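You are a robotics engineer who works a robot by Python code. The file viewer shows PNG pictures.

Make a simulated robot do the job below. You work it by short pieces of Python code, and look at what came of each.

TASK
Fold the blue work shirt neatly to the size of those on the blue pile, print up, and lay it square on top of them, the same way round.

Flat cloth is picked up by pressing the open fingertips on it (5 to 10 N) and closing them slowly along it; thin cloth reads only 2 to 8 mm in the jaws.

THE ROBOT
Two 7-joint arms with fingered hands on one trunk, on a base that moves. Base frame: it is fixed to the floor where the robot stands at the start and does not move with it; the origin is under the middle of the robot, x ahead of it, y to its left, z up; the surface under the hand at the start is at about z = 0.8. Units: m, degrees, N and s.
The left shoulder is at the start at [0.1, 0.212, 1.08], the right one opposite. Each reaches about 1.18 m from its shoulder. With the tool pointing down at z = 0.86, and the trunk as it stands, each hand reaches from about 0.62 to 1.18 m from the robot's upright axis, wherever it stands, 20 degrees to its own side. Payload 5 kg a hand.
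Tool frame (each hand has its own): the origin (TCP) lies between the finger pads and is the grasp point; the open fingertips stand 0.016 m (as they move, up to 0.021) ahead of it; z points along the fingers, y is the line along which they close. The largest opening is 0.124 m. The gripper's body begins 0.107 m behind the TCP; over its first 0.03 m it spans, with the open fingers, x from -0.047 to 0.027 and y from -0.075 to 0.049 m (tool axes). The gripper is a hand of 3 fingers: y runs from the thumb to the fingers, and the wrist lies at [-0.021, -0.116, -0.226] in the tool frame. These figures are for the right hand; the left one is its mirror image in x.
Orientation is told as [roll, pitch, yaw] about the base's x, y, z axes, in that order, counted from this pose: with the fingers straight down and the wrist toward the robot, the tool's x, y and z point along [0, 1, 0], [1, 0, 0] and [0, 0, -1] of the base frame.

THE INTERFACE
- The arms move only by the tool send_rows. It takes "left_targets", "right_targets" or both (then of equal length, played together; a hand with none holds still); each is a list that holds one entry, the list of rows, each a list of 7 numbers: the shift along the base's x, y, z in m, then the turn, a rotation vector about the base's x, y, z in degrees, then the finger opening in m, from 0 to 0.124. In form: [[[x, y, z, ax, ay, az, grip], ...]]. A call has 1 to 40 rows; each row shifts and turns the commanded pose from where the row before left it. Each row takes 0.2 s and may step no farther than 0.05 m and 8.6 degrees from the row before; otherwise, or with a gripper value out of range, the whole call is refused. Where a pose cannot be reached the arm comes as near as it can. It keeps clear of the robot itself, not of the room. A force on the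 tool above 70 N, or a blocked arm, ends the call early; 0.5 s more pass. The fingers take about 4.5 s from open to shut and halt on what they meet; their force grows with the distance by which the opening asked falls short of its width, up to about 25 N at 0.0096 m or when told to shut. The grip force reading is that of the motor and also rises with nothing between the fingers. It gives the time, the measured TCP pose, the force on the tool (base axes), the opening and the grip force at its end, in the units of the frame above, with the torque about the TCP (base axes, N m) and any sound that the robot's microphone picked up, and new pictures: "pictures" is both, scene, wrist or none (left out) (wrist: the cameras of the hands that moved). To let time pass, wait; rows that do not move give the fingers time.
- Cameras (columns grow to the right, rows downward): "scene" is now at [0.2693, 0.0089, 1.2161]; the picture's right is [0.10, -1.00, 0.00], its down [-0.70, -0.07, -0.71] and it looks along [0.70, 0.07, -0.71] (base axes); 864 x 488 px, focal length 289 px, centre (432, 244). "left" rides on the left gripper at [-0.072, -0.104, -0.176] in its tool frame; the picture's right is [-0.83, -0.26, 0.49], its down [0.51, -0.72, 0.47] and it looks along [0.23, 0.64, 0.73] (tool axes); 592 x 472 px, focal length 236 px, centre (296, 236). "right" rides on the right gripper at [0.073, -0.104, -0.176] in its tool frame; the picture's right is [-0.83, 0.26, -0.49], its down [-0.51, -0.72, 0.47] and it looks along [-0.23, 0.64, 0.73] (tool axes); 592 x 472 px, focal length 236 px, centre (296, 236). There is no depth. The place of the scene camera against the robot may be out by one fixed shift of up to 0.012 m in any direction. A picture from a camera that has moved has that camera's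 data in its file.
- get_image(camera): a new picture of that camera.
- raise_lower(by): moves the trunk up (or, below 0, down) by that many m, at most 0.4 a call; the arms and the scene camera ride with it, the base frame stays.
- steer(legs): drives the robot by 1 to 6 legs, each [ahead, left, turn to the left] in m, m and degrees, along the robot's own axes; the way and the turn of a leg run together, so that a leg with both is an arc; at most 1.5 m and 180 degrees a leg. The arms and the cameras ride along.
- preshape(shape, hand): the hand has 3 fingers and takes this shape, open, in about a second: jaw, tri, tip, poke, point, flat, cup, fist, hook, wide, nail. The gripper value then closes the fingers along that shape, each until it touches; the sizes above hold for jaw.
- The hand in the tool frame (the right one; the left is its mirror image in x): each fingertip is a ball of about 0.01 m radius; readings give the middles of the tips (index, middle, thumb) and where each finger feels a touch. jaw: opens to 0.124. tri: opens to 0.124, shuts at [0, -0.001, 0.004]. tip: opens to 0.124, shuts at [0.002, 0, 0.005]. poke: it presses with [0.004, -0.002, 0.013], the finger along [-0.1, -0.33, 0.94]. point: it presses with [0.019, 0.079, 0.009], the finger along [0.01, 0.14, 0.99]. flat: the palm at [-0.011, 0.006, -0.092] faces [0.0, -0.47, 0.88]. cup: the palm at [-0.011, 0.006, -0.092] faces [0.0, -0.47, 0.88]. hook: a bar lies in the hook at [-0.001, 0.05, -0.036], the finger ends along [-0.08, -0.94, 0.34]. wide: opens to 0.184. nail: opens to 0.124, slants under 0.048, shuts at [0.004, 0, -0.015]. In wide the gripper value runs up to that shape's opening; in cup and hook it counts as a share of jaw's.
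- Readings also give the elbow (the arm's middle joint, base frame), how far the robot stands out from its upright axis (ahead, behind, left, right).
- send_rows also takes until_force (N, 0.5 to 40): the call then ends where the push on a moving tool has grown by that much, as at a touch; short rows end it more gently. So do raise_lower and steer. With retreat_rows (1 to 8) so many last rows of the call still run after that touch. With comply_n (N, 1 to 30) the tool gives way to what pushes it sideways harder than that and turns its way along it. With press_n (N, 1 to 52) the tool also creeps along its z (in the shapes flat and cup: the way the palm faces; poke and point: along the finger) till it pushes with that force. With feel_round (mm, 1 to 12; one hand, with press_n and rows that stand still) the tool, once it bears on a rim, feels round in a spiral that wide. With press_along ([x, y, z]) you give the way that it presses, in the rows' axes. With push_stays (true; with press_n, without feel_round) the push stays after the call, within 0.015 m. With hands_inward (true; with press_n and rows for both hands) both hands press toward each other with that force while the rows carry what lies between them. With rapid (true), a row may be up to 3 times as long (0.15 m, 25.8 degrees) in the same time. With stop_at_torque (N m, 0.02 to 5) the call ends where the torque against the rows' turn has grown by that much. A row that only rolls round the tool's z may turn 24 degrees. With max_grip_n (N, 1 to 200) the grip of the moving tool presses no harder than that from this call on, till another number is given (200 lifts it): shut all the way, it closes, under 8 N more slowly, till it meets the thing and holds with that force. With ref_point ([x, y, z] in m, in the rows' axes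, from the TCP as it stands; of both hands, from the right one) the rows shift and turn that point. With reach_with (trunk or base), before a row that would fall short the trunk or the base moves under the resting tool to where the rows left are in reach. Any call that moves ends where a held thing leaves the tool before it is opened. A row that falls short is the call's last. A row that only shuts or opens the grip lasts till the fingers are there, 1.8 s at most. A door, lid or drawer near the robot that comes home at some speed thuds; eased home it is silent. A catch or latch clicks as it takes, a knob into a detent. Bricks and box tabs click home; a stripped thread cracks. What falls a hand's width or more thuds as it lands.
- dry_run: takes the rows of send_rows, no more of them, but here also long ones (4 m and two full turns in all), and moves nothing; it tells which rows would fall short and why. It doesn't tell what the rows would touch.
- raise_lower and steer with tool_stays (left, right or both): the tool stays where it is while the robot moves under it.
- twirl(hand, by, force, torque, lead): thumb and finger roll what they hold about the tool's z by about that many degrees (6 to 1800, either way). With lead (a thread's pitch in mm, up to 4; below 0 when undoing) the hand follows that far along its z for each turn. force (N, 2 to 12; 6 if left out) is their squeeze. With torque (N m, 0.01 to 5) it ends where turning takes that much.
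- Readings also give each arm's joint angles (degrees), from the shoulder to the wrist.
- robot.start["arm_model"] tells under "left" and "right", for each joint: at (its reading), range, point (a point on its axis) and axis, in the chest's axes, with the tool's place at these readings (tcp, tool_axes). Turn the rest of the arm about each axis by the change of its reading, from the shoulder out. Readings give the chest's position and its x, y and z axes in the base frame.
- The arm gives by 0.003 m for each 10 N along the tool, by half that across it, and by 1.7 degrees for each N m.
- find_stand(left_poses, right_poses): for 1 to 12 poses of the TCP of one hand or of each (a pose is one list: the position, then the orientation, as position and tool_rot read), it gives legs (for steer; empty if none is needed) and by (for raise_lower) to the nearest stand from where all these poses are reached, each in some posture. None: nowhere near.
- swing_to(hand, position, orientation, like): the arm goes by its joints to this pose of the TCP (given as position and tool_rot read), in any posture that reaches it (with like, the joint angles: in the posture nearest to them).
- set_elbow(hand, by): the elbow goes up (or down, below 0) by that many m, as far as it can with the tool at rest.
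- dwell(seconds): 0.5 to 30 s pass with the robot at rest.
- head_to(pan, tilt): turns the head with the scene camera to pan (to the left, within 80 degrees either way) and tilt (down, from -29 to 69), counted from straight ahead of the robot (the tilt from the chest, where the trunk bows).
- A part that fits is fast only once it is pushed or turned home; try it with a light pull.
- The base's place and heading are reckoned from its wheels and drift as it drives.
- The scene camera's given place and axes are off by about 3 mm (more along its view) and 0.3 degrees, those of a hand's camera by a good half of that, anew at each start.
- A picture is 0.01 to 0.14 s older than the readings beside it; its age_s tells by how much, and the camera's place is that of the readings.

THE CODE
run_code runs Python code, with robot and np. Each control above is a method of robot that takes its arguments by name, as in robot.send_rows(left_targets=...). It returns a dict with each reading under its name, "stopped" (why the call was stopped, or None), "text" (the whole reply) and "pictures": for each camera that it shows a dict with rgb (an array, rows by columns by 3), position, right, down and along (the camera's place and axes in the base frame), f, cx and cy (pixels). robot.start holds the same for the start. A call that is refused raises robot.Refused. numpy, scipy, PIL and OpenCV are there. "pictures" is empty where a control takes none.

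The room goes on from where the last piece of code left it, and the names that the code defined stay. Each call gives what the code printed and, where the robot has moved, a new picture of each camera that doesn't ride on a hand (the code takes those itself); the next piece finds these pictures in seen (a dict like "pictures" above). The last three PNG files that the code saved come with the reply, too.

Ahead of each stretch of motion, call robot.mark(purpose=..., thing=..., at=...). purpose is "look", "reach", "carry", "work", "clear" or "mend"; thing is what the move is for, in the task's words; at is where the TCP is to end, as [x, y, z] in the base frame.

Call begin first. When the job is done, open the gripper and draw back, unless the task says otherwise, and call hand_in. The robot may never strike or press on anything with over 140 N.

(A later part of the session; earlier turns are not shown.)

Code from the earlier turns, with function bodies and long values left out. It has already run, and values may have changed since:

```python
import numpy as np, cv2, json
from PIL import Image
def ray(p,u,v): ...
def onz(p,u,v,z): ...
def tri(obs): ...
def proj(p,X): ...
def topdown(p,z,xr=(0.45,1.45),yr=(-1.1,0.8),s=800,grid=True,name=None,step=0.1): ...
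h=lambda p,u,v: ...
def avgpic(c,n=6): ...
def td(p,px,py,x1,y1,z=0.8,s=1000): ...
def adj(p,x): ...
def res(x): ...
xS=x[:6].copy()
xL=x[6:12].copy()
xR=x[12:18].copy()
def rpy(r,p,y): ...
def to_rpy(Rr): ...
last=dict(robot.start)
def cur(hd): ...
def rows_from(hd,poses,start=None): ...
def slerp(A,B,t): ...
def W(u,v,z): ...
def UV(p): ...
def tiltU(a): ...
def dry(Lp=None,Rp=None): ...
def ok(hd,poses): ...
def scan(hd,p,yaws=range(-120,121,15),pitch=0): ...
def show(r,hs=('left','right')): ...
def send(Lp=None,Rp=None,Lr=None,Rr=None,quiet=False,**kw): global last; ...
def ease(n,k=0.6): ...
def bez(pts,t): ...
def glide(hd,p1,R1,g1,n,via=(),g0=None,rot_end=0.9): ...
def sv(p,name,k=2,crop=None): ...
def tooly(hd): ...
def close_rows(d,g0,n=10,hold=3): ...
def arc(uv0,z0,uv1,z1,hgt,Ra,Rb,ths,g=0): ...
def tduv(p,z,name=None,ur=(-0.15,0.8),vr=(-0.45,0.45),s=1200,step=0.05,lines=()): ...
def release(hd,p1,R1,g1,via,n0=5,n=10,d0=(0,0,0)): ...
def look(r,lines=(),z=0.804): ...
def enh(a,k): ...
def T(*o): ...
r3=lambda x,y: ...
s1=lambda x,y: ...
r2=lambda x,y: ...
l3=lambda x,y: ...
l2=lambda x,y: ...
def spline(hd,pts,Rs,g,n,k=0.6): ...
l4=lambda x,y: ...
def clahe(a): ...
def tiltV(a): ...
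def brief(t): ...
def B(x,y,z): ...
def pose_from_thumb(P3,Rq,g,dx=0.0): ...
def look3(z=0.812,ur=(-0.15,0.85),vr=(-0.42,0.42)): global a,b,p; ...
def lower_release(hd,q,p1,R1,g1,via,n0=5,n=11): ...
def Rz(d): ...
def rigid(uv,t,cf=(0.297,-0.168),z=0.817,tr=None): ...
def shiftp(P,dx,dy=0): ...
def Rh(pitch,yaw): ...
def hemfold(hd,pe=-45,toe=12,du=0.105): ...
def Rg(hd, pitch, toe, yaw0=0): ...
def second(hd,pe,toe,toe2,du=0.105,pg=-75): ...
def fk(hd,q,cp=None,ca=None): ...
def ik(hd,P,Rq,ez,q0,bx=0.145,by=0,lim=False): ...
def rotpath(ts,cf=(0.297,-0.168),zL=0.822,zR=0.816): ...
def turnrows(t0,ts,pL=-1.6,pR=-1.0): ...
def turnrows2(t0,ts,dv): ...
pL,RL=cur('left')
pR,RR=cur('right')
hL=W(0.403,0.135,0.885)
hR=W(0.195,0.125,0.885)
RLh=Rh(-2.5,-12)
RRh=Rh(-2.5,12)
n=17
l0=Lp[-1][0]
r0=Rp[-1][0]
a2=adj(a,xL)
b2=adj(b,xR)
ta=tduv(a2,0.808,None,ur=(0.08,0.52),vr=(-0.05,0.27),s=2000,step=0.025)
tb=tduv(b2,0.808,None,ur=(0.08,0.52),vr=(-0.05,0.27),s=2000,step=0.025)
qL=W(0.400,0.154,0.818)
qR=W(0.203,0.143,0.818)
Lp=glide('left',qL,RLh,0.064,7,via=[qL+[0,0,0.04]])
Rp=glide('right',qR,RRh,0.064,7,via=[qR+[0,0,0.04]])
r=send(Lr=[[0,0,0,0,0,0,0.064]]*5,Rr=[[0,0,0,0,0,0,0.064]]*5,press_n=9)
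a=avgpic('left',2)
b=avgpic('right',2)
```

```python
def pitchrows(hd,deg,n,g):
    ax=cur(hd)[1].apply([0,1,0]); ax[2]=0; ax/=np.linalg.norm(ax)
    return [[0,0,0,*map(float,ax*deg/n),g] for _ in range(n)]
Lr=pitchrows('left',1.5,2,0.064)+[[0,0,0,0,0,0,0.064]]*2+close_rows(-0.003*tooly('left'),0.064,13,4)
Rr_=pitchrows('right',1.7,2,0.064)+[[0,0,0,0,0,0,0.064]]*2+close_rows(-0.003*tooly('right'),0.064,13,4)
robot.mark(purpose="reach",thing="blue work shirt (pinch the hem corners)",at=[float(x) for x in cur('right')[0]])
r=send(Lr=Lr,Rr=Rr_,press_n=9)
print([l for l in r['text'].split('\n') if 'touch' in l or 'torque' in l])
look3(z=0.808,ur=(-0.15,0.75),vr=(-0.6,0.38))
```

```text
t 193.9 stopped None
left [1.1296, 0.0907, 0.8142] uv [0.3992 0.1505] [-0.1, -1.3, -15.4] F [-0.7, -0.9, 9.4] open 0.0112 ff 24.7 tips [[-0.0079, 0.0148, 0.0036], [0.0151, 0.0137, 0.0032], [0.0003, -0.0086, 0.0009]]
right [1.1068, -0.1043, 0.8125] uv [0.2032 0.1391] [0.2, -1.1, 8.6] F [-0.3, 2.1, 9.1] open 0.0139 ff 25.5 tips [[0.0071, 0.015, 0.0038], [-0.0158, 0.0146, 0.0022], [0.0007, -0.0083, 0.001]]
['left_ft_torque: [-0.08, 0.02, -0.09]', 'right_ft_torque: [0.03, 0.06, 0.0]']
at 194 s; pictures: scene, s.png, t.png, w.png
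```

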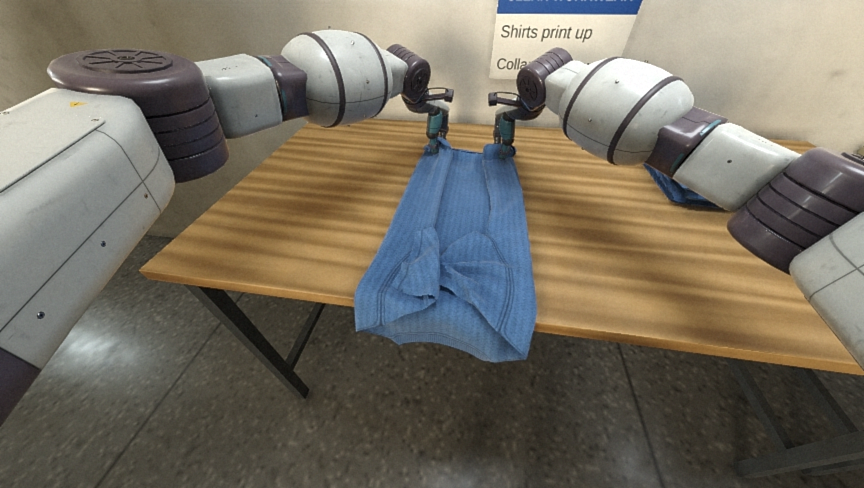

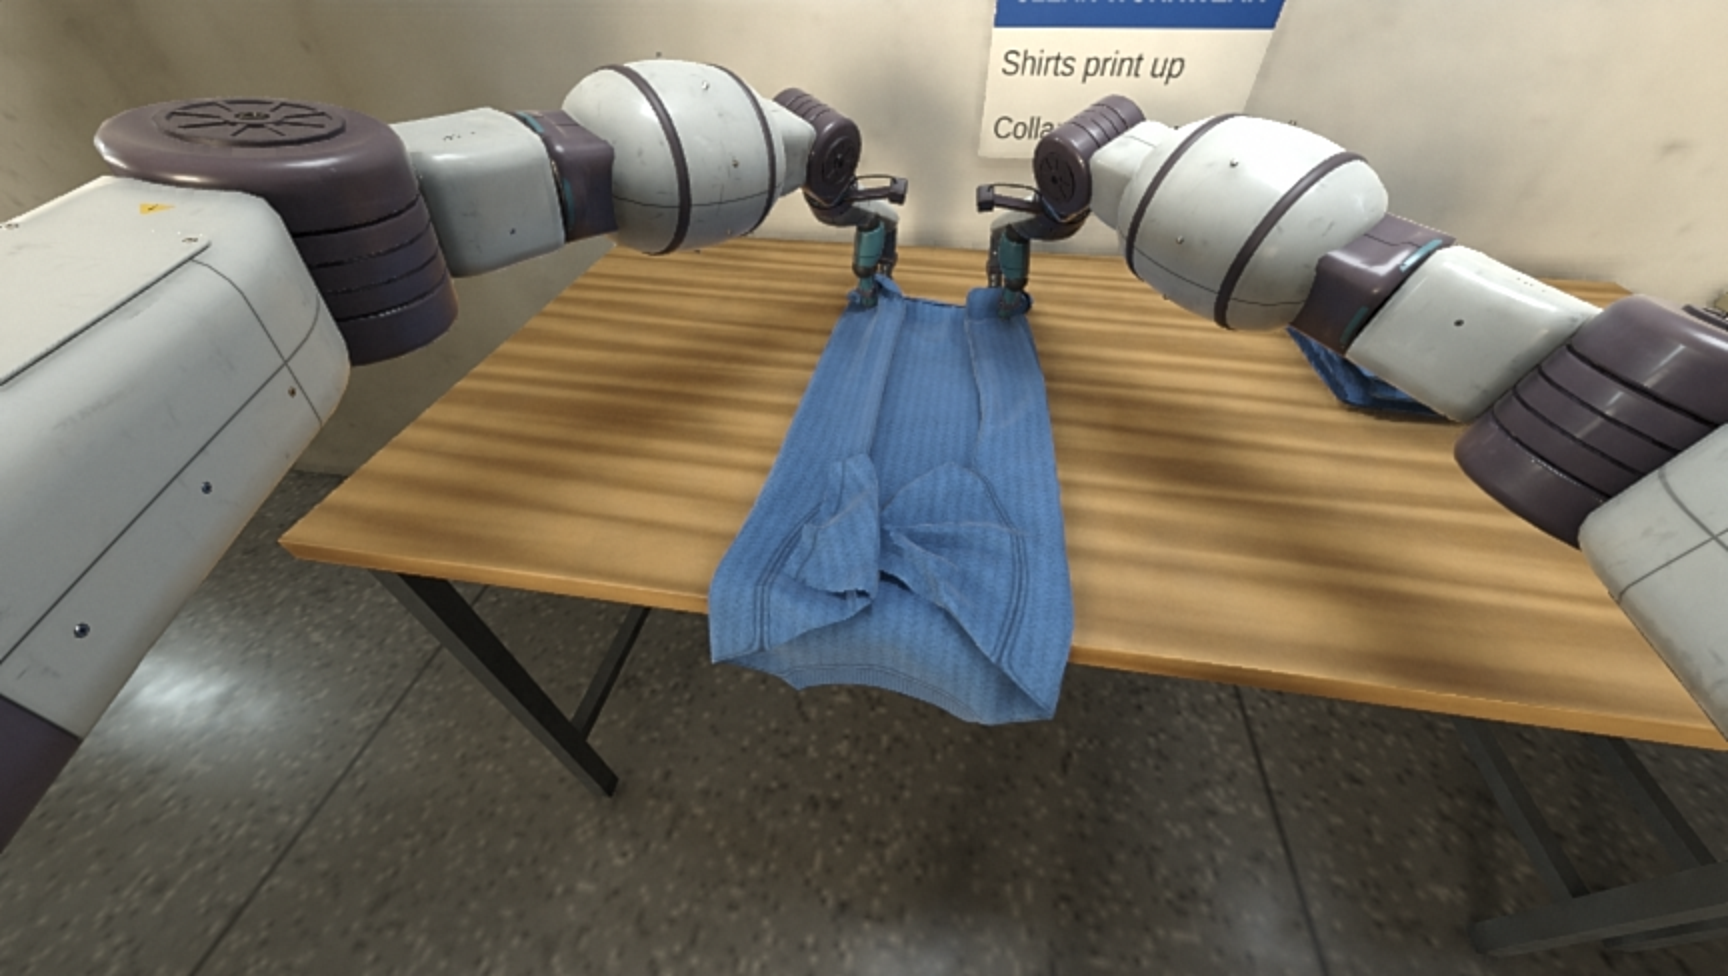

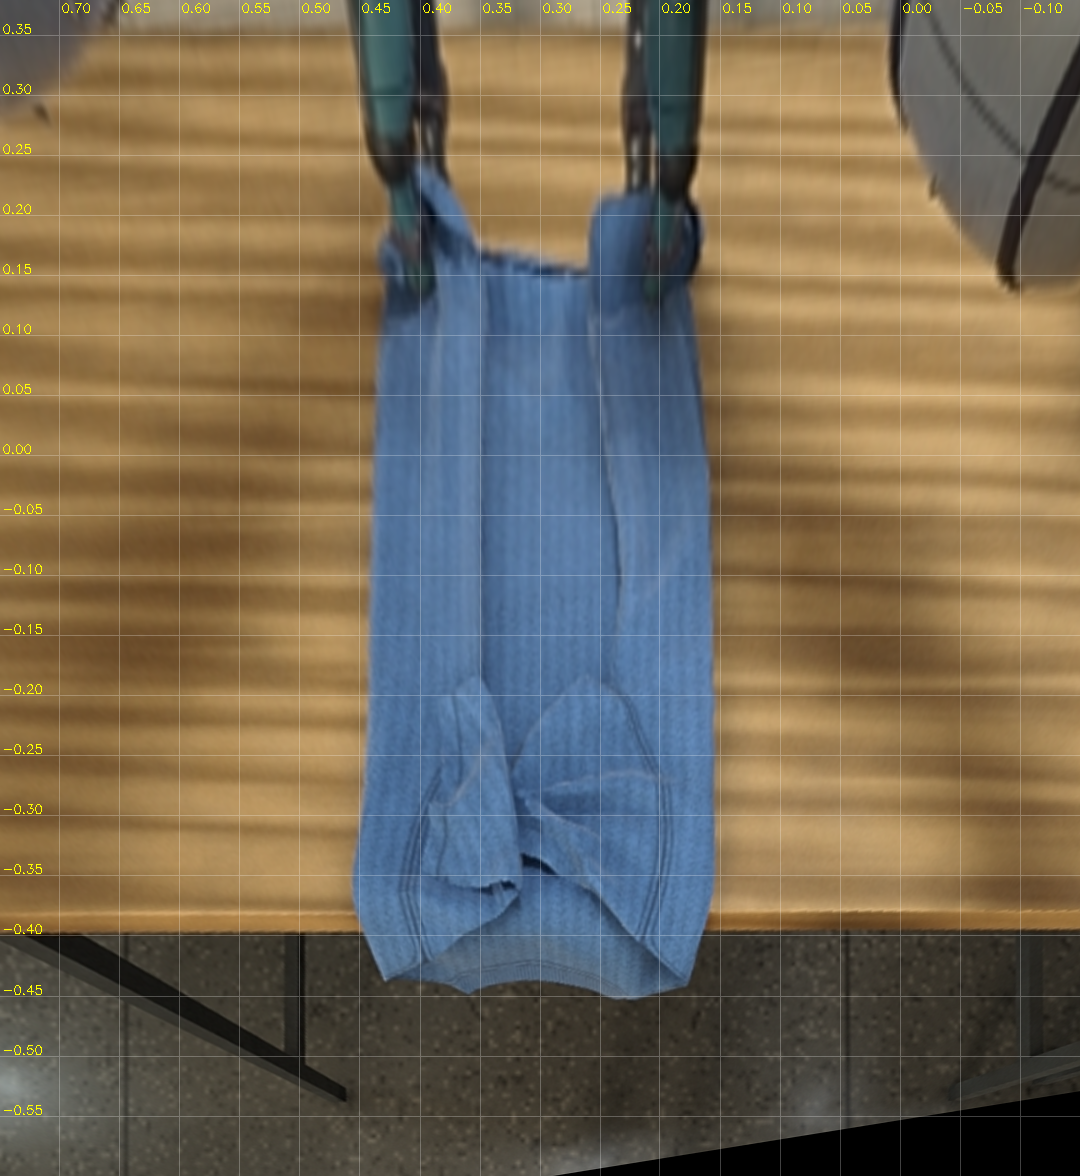

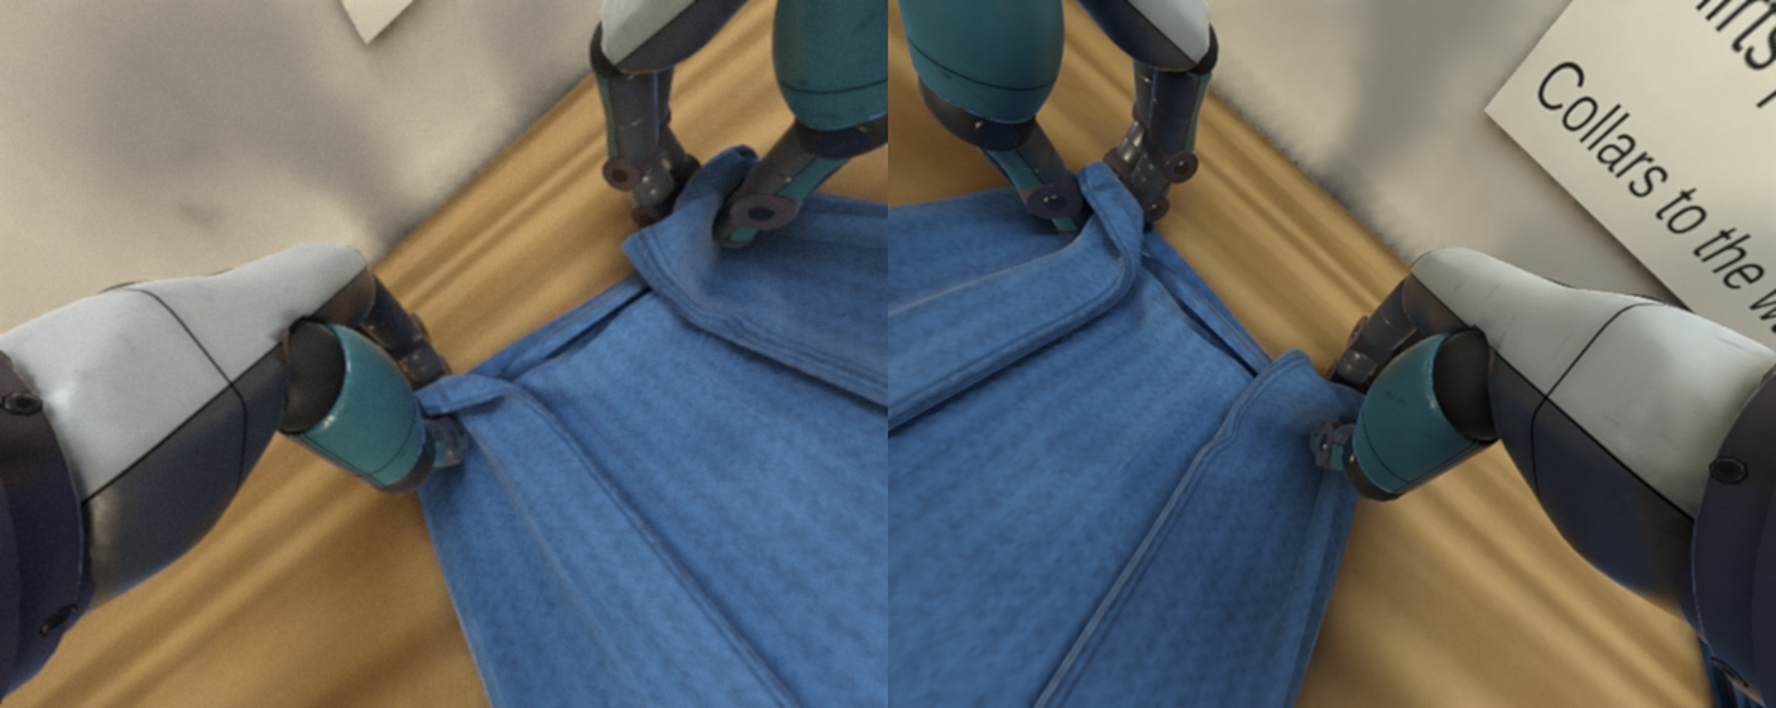

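```python
pL,RL=cur('left'); pR,RR=cur('right')
uL,uR=0.4005,0.202
RL1=Rg('left',-18,4,9); RR1=Rg('right',-18,4,9)
def up(hd,u,v0,v1,R1):
    R0_=cur(hd)[1]
    return spline(hd,[W(u,v0-0.008,0.845),W(u,v0-0.06,0.905),W(u,v0-0.14,0.98),W(u,v1,1.018)],[slerp(R0_,R1,.1),slerp(R0_,R1,.3),slerp(R0_,R1,.65),R1],0,16)
Lp=up('left',uL,0.1505,-0.060,RL1); Rp=up('right',uR,0.139,-0.058,RR1)
print(brief(dry(Lp,Rp)))
robot.mark(purpose="work",thing="blue work shirt (fold the hem up to the shoulders)",at=[float(x) for x in W(uR,-0.397,0.84)])
r=send(Lp,Rp)
look3(z=0.808,ur=(-0.15,0.75),vr=(-0.6,0.38))
```

```text
['every row is in reach']
t 197.6 stopped None
left [0.9203, 0.1065, 1.0104] uv [ 0.4028 -0.0594] [-1.2, -17.5, -12.6] F [-1.4, -1.2, -0.4] open 0.0092 ff 24.9 tips [[-0.0094, 0.0136, 0.0048], [0.0147, 0.0129, 0.004], [-0.0001, -0.0082, 0.0013]]
right [0.9107, -0.0945, 1.011] uv [ 0.2016 -0.0572] [0.9, -17.6, 6.1] F [0.7, 1.9, -0.5] open 0.0076 ff 25.3 tips [[0.0078, 0.0136, 0.0043], [-0.0148, 0.0122, 0.0036], [0.0004, -0.0063, 0.0018]]
at 198 s; pictures: scene, s.png, t.png, w.png
```

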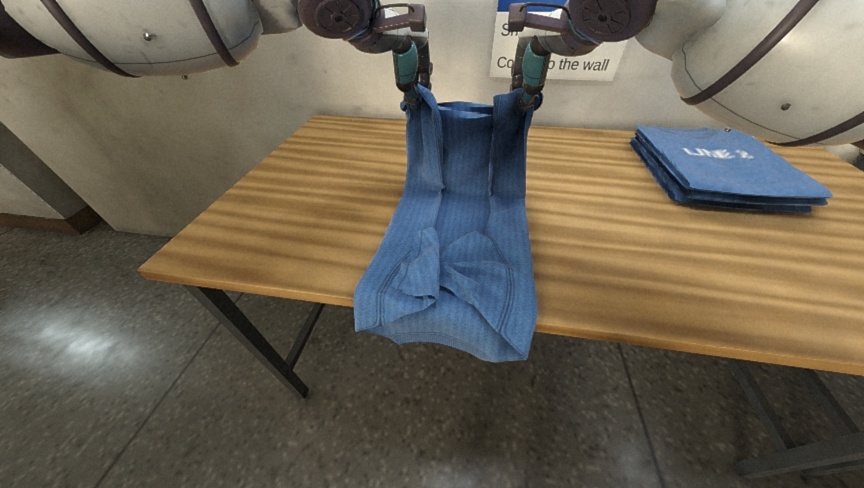

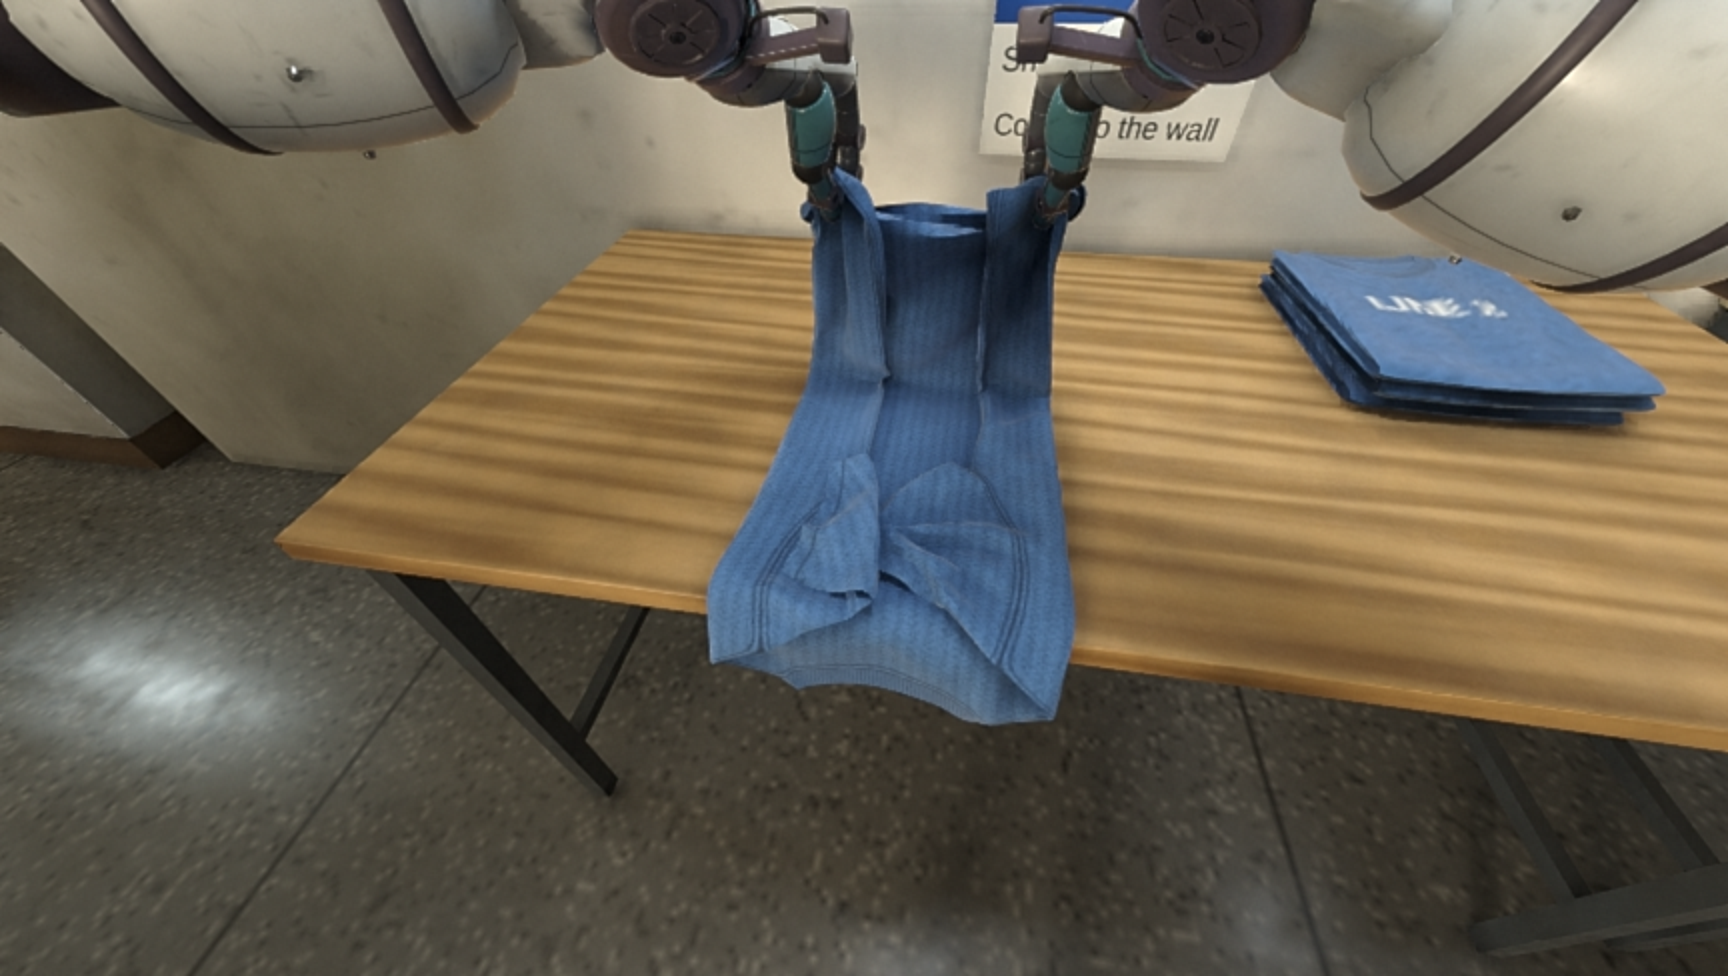

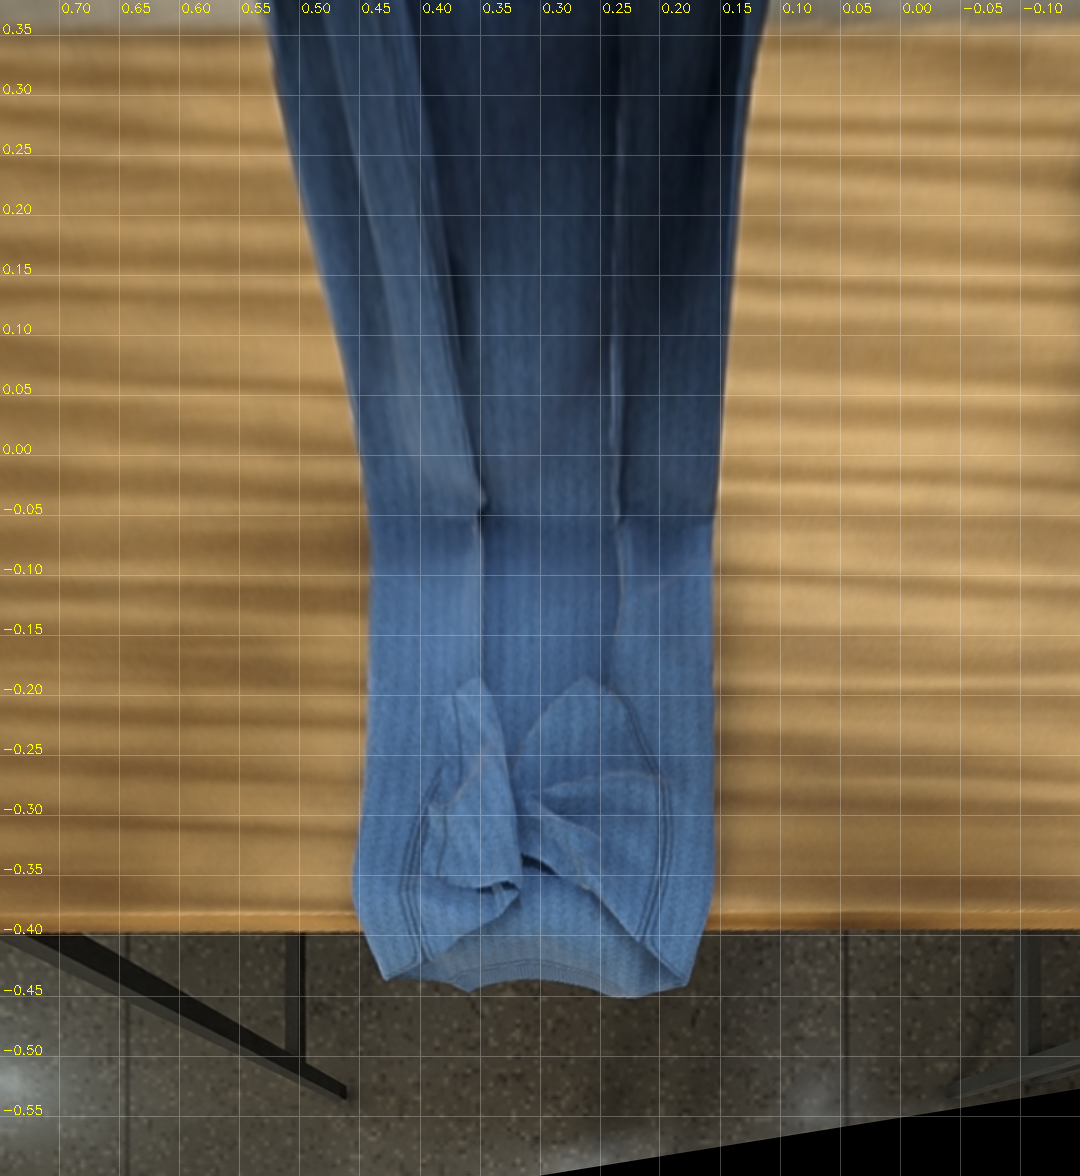

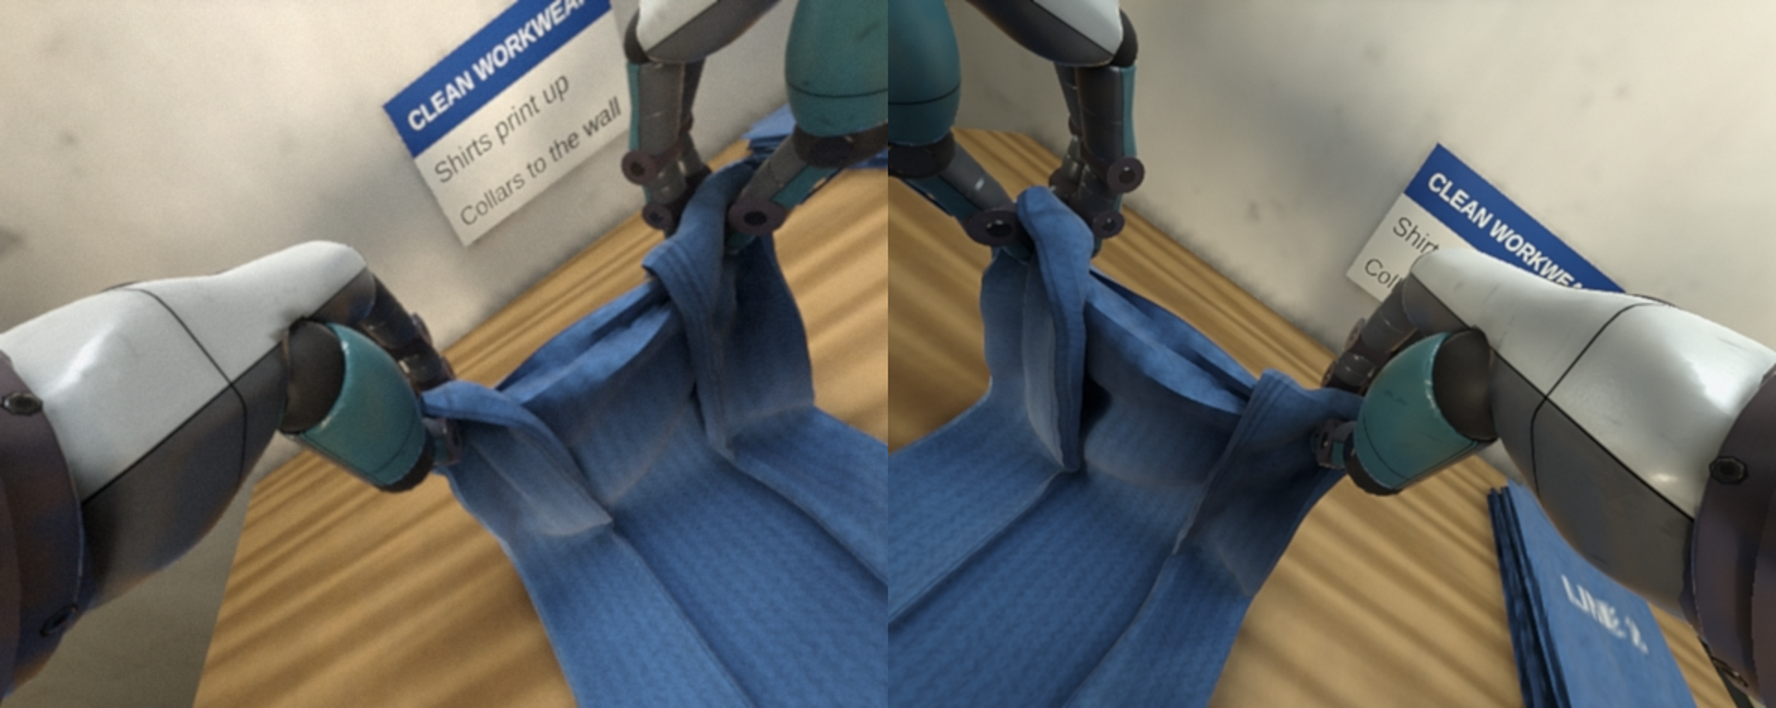

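```python
pP=adj(avgpic('scene',10),xS); pPR=adj(avgpic('right',6),xR)
Image.fromarray(enh(pP['rgb'][110:225,615:845],7)).save('s.png')
t1=tduv(pP,0.850,None,ur=(-0.55,-0.08),vr=(-0.12,0.38),s=1800,step=0.025)
t2=tduv(pPR,0.850,None,ur=(-0.55,-0.08),vr=(-0.12,0.38),s=1800,step=0.025)
Image.fromarray(np.hstack([t1,t2])).save('t.png')
```

```text
at 198 s; pictures: s.png, t.png
```

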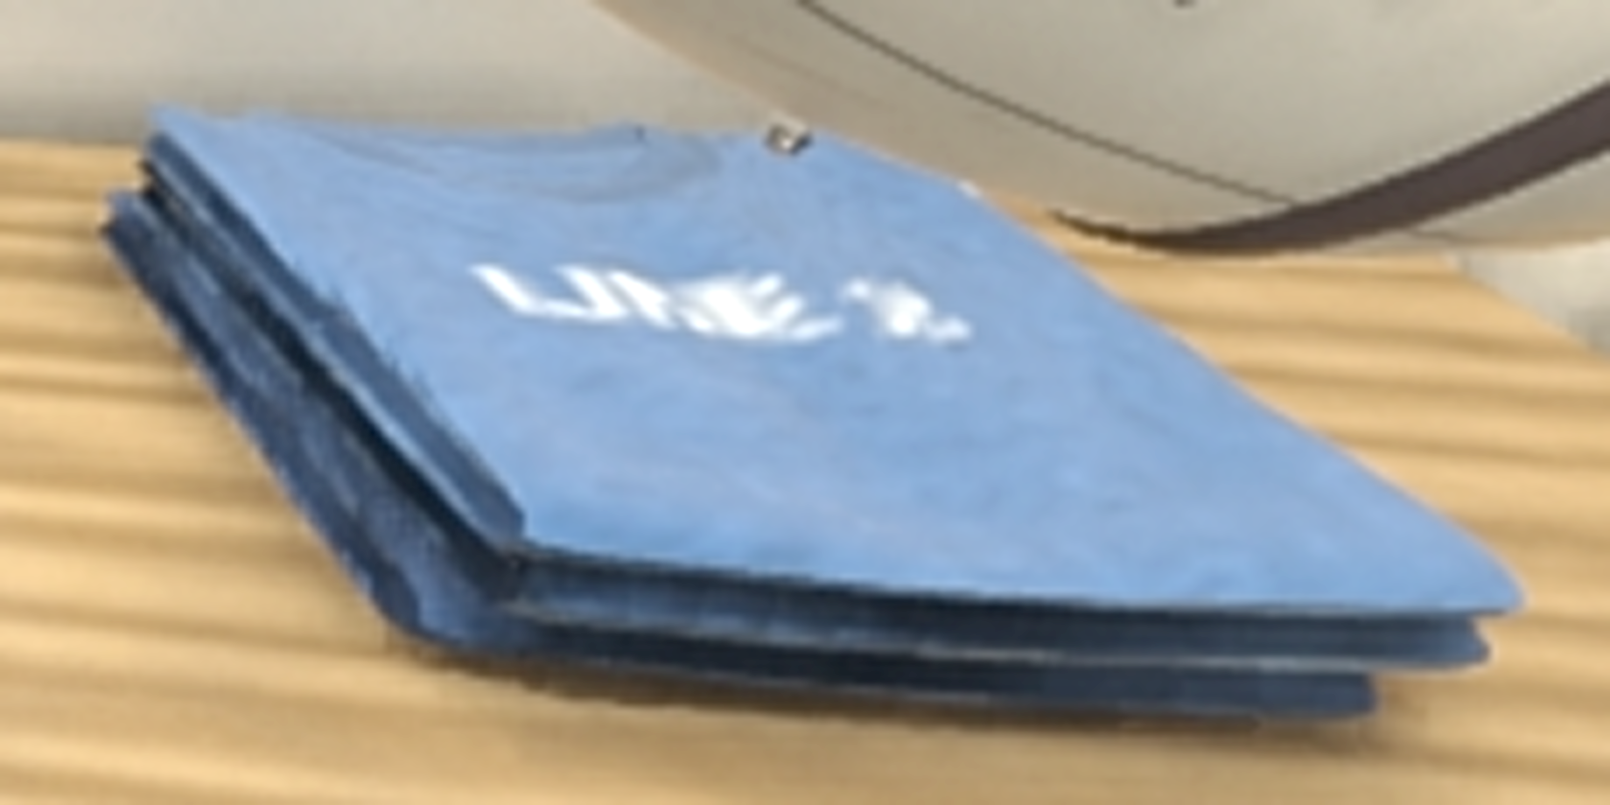

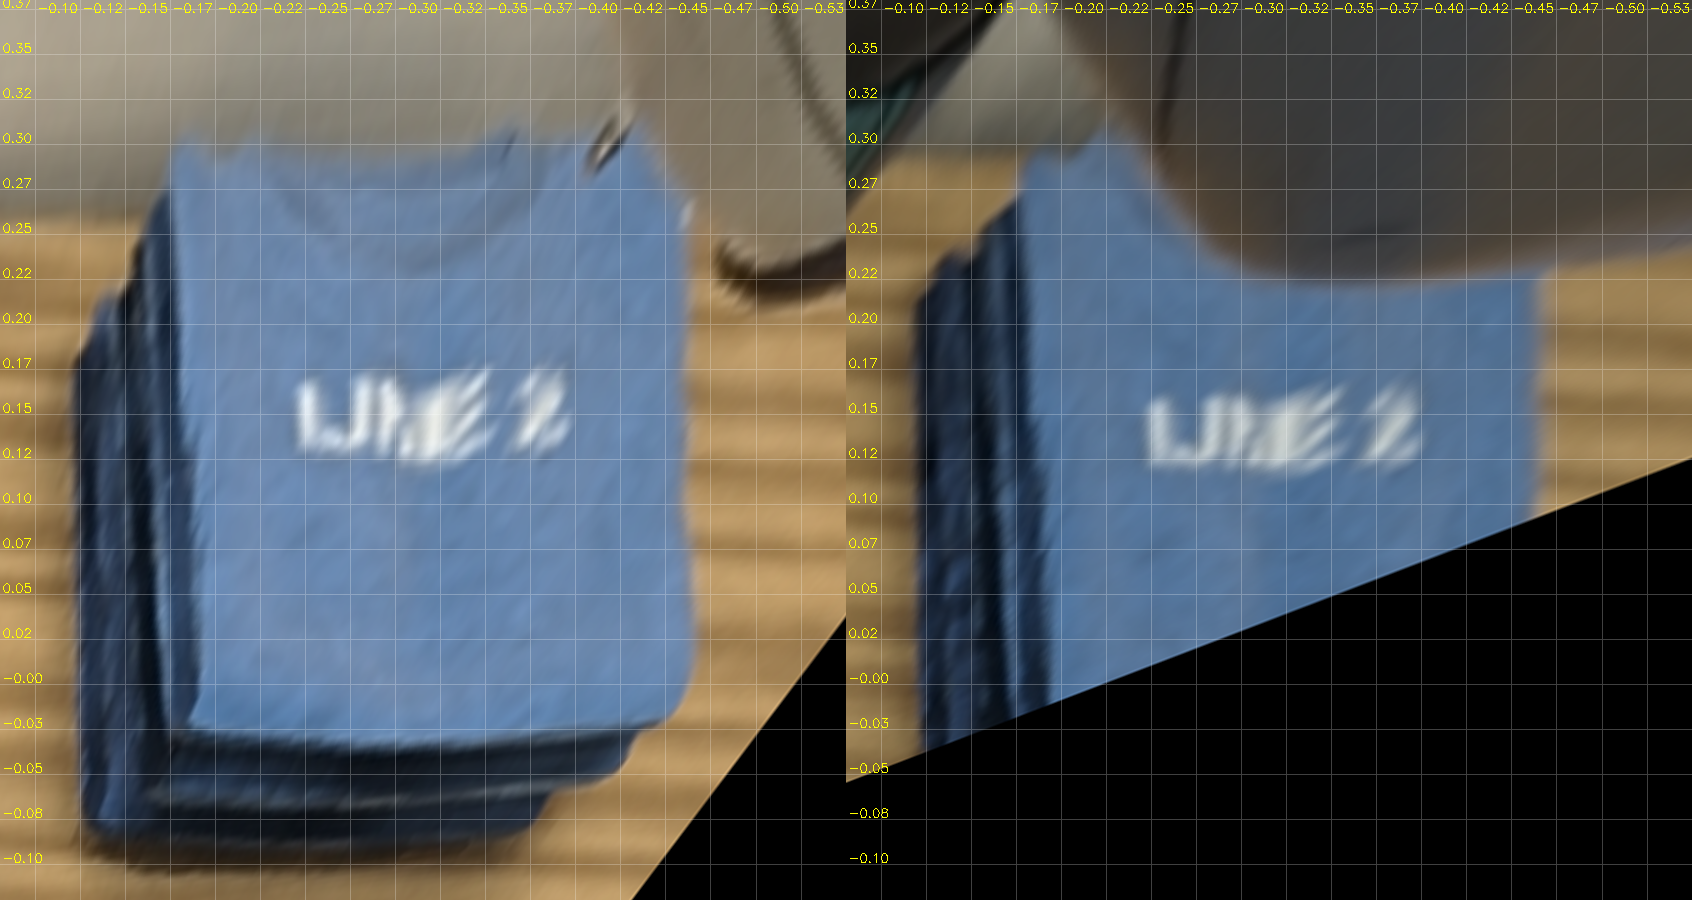

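```python
robot.mark(purpose="work",thing="blue work shirt (fold the hem up to the shoulders)",at=[float(x) for x in W(uR,-0.405,0.84)])
r=robot.steer(legs=[[-0.2196,0.0129,0]]); last.update(r); show(r,['left','right']); print(r['robot x, y, heading'])
look3(z=0.808,ur=(-0.15,0.75),vr=(-0.6,0.38))
```

```text
t 200.4 stopped None
left [0.705, 0.1188, 1.0088] uv [ 0.4025 -0.275 ] [-1.2, -17.4, -12.6] F [-1.5, -1.7, -0.5] open 0.0092 ff 24.8 tips [[-0.0094, 0.0136, 0.0048], [0.0147, 0.0129, 0.004], [-0.0001, -0.0082, 0.0013]]
right [0.6962, -0.0818, 1.0098] uv [ 0.2017 -0.2721] [0.9, -17.4, 6.2] F [1.1, 1.7, -0.7] open 0.0076 ff 24.6 tips [[0.0078, 0.0136, 0.0043], [-0.0148, 0.0122, 0.0036], [0.0004, -0.0063, 0.0018]]
[-0.1418, 0.0092, 0.1]
at 201 s; pictures: scene, s.png, t.png, w.png
```

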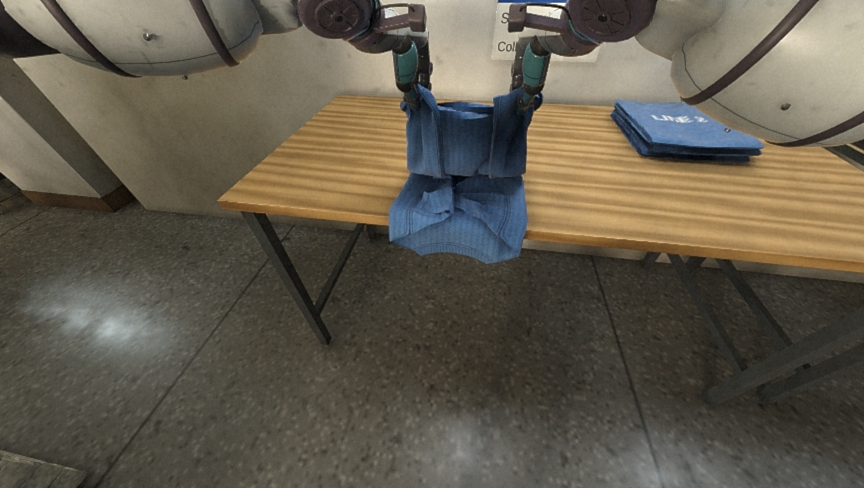

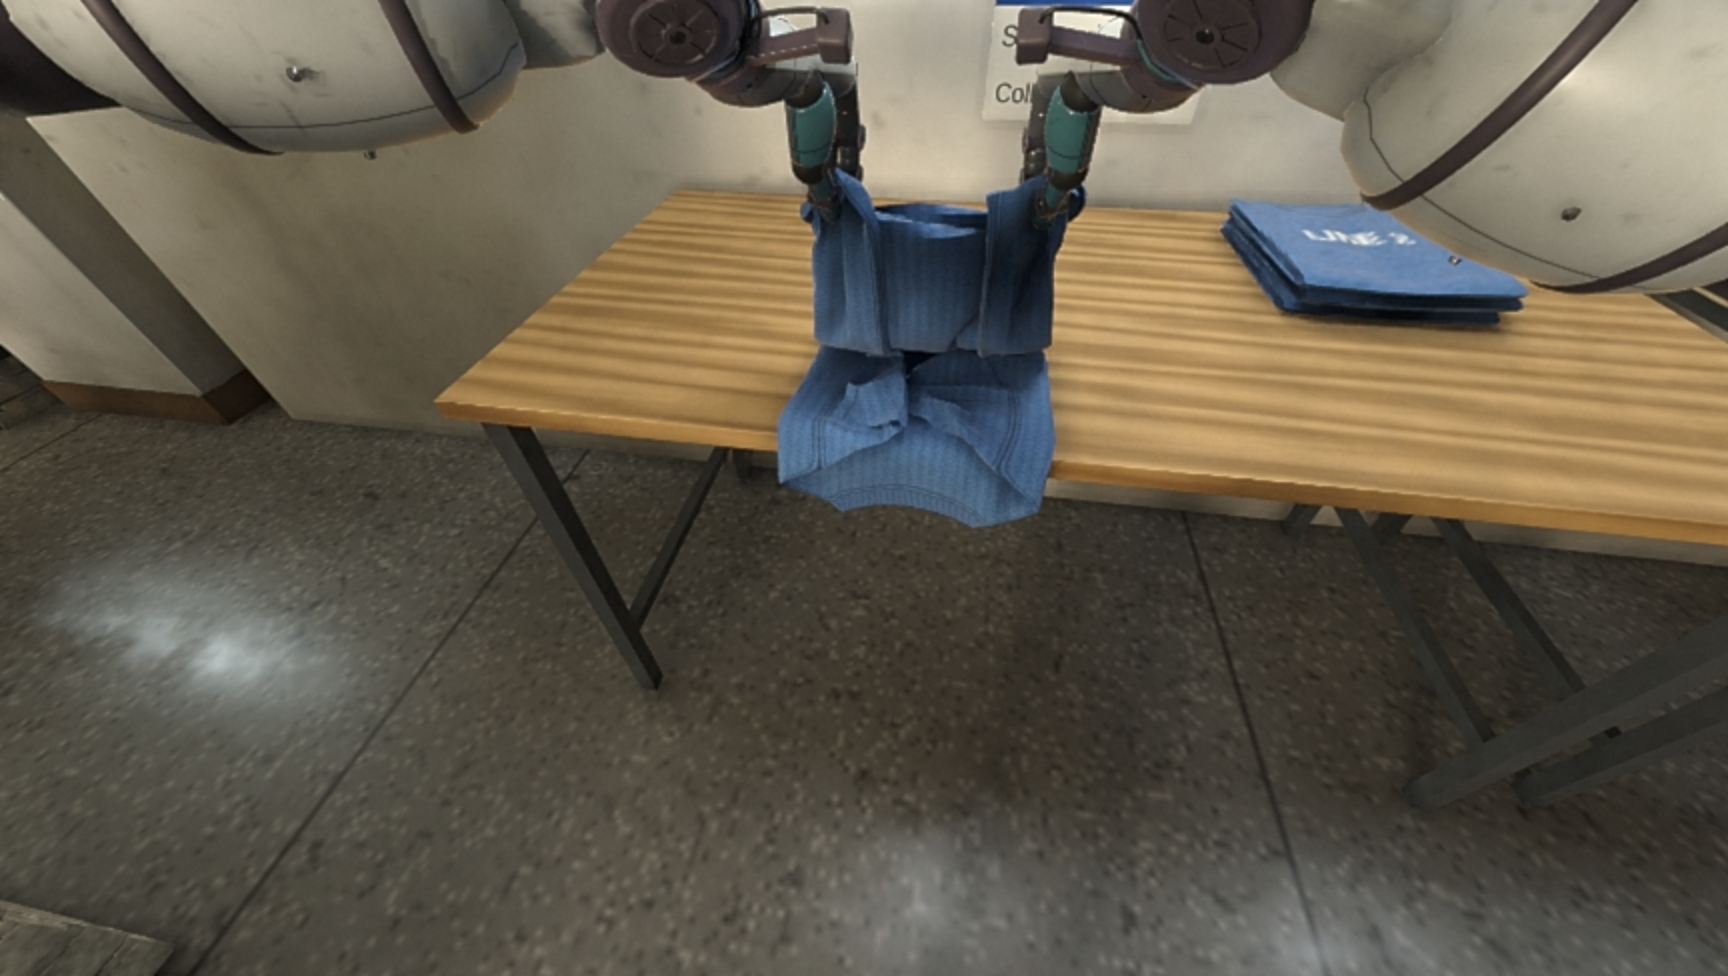

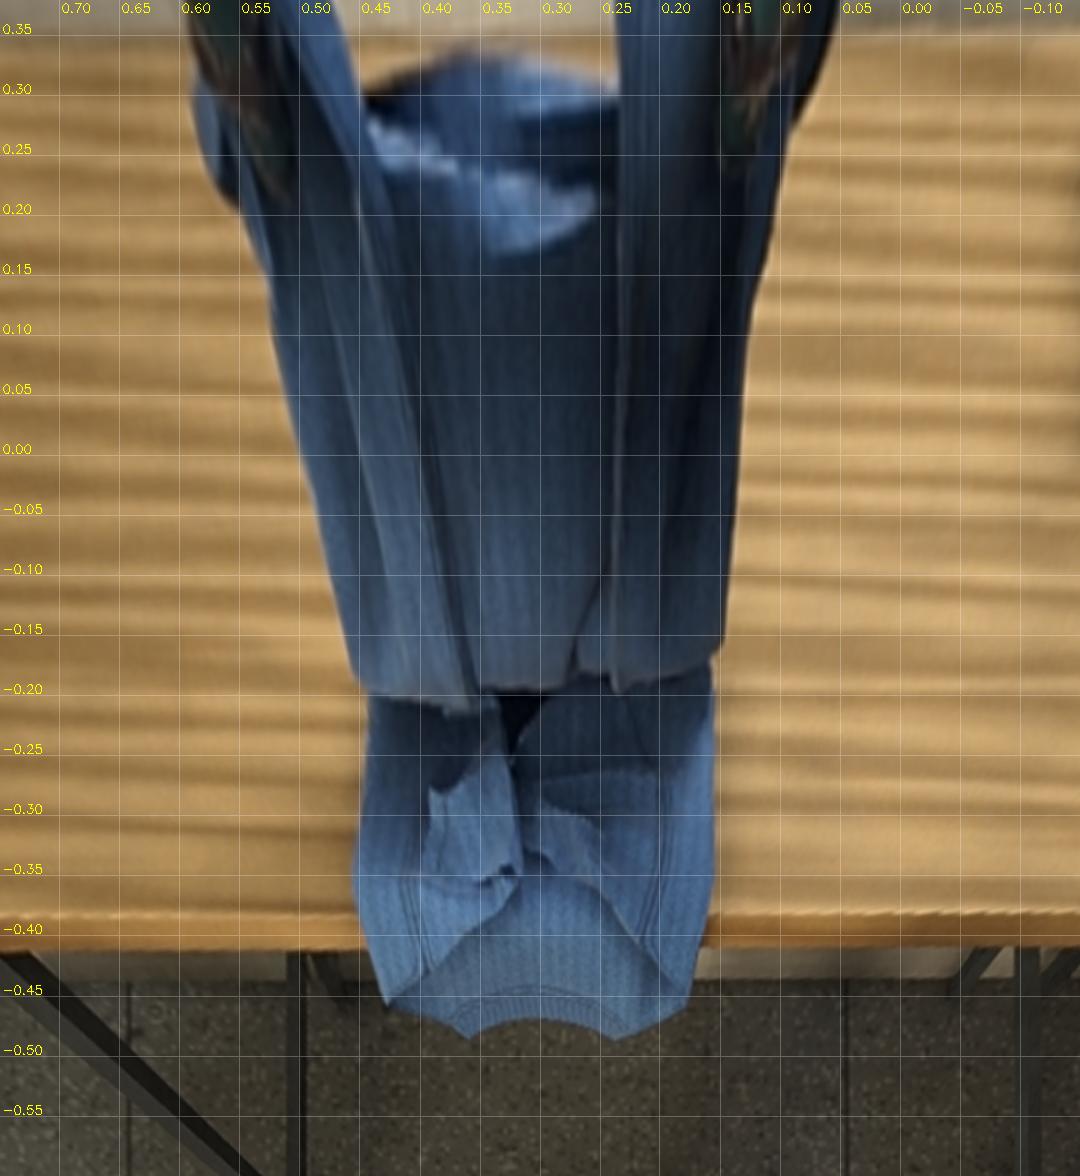

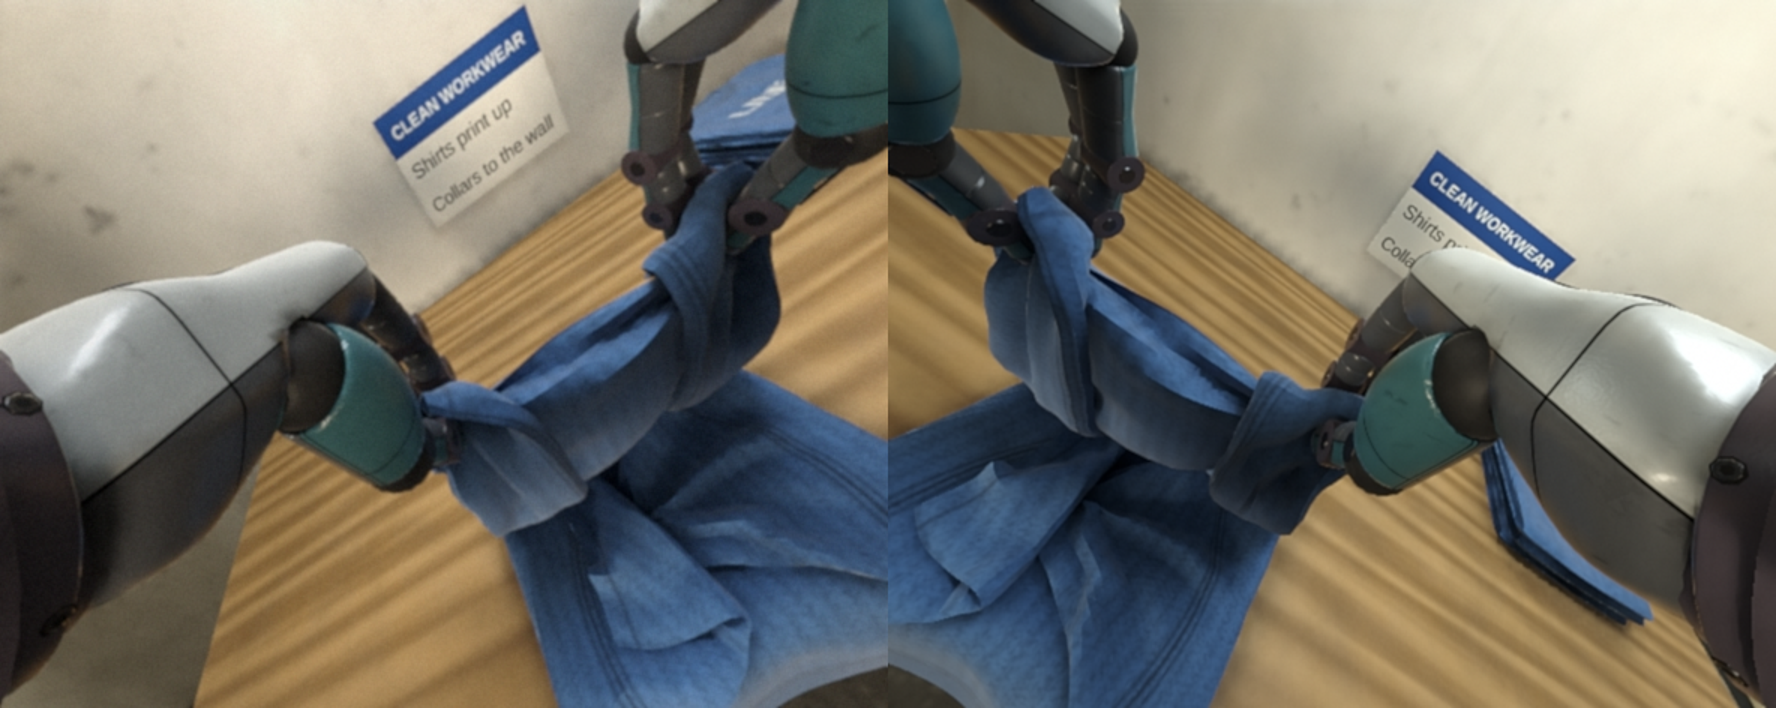

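```python
RL2=Rg('left',-58,14,2); RR2=Rg('right',-58,14,2)
def down(hd,u,v1,R1):
    R0_=cur(hd)[1]
    return spline(hd,[W(u,-0.33,0.972),W(u,v1+0.03,0.912),W(u,v1,0.850)],[slerp(R0_,R1,.35),slerp(R0_,R1,.75),R1],0,14)
Lp=down('left',0.404,-0.408,RL2); Rp=down('right',0.202,-0.398,RR2)
print(brief(dry(Lp,Rp)))
r=send(Lp,Rp)
print(r['left_joint angles'],r['right_joint angles'],r['left_elbow'],r['right_elbow'])
look3(z=0.82,ur=(0.0,0.6),vr=(-0.55,0.05))
```

```text
['every row is in reach']
t 204.1 stopped None
left [0.5715, 0.128, 0.8504] uv [ 0.4038 -0.4089] [-10.7, -58.0, -7.2] F [-3.7, -3.1, -0.4] open 0.0083 ff 25.1 tips [[-0.0077, 0.0149, 0.0044], [0.0153, 0.0133, 0.0034], [0.0002, -0.0073, 0.001]]
right [0.5697, -0.0737, 0.8506] uv [ 0.2024 -0.3989] [11.1, -57.9, 0.4] F [0.9, 1.4, 1.0] open 0.0059 ff 24.8 tips [[0.0093, 0.013, 0.0052], [-0.0148, 0.0122, 0.0036], [0.0004, -0.0063, 0.0018]]
[105.5, 61.8, -98.8, 133.7, -39.8, -61.9, 112.7] [88.2, 54.0, -80.4, 134.6, -36.9, -69.8, 98.1] [0.1971, 0.6269, 0.978] [0.2099, -0.5671, 0.8878]
at 204 s; pictures: scene, s.png, t.png, w.png
```

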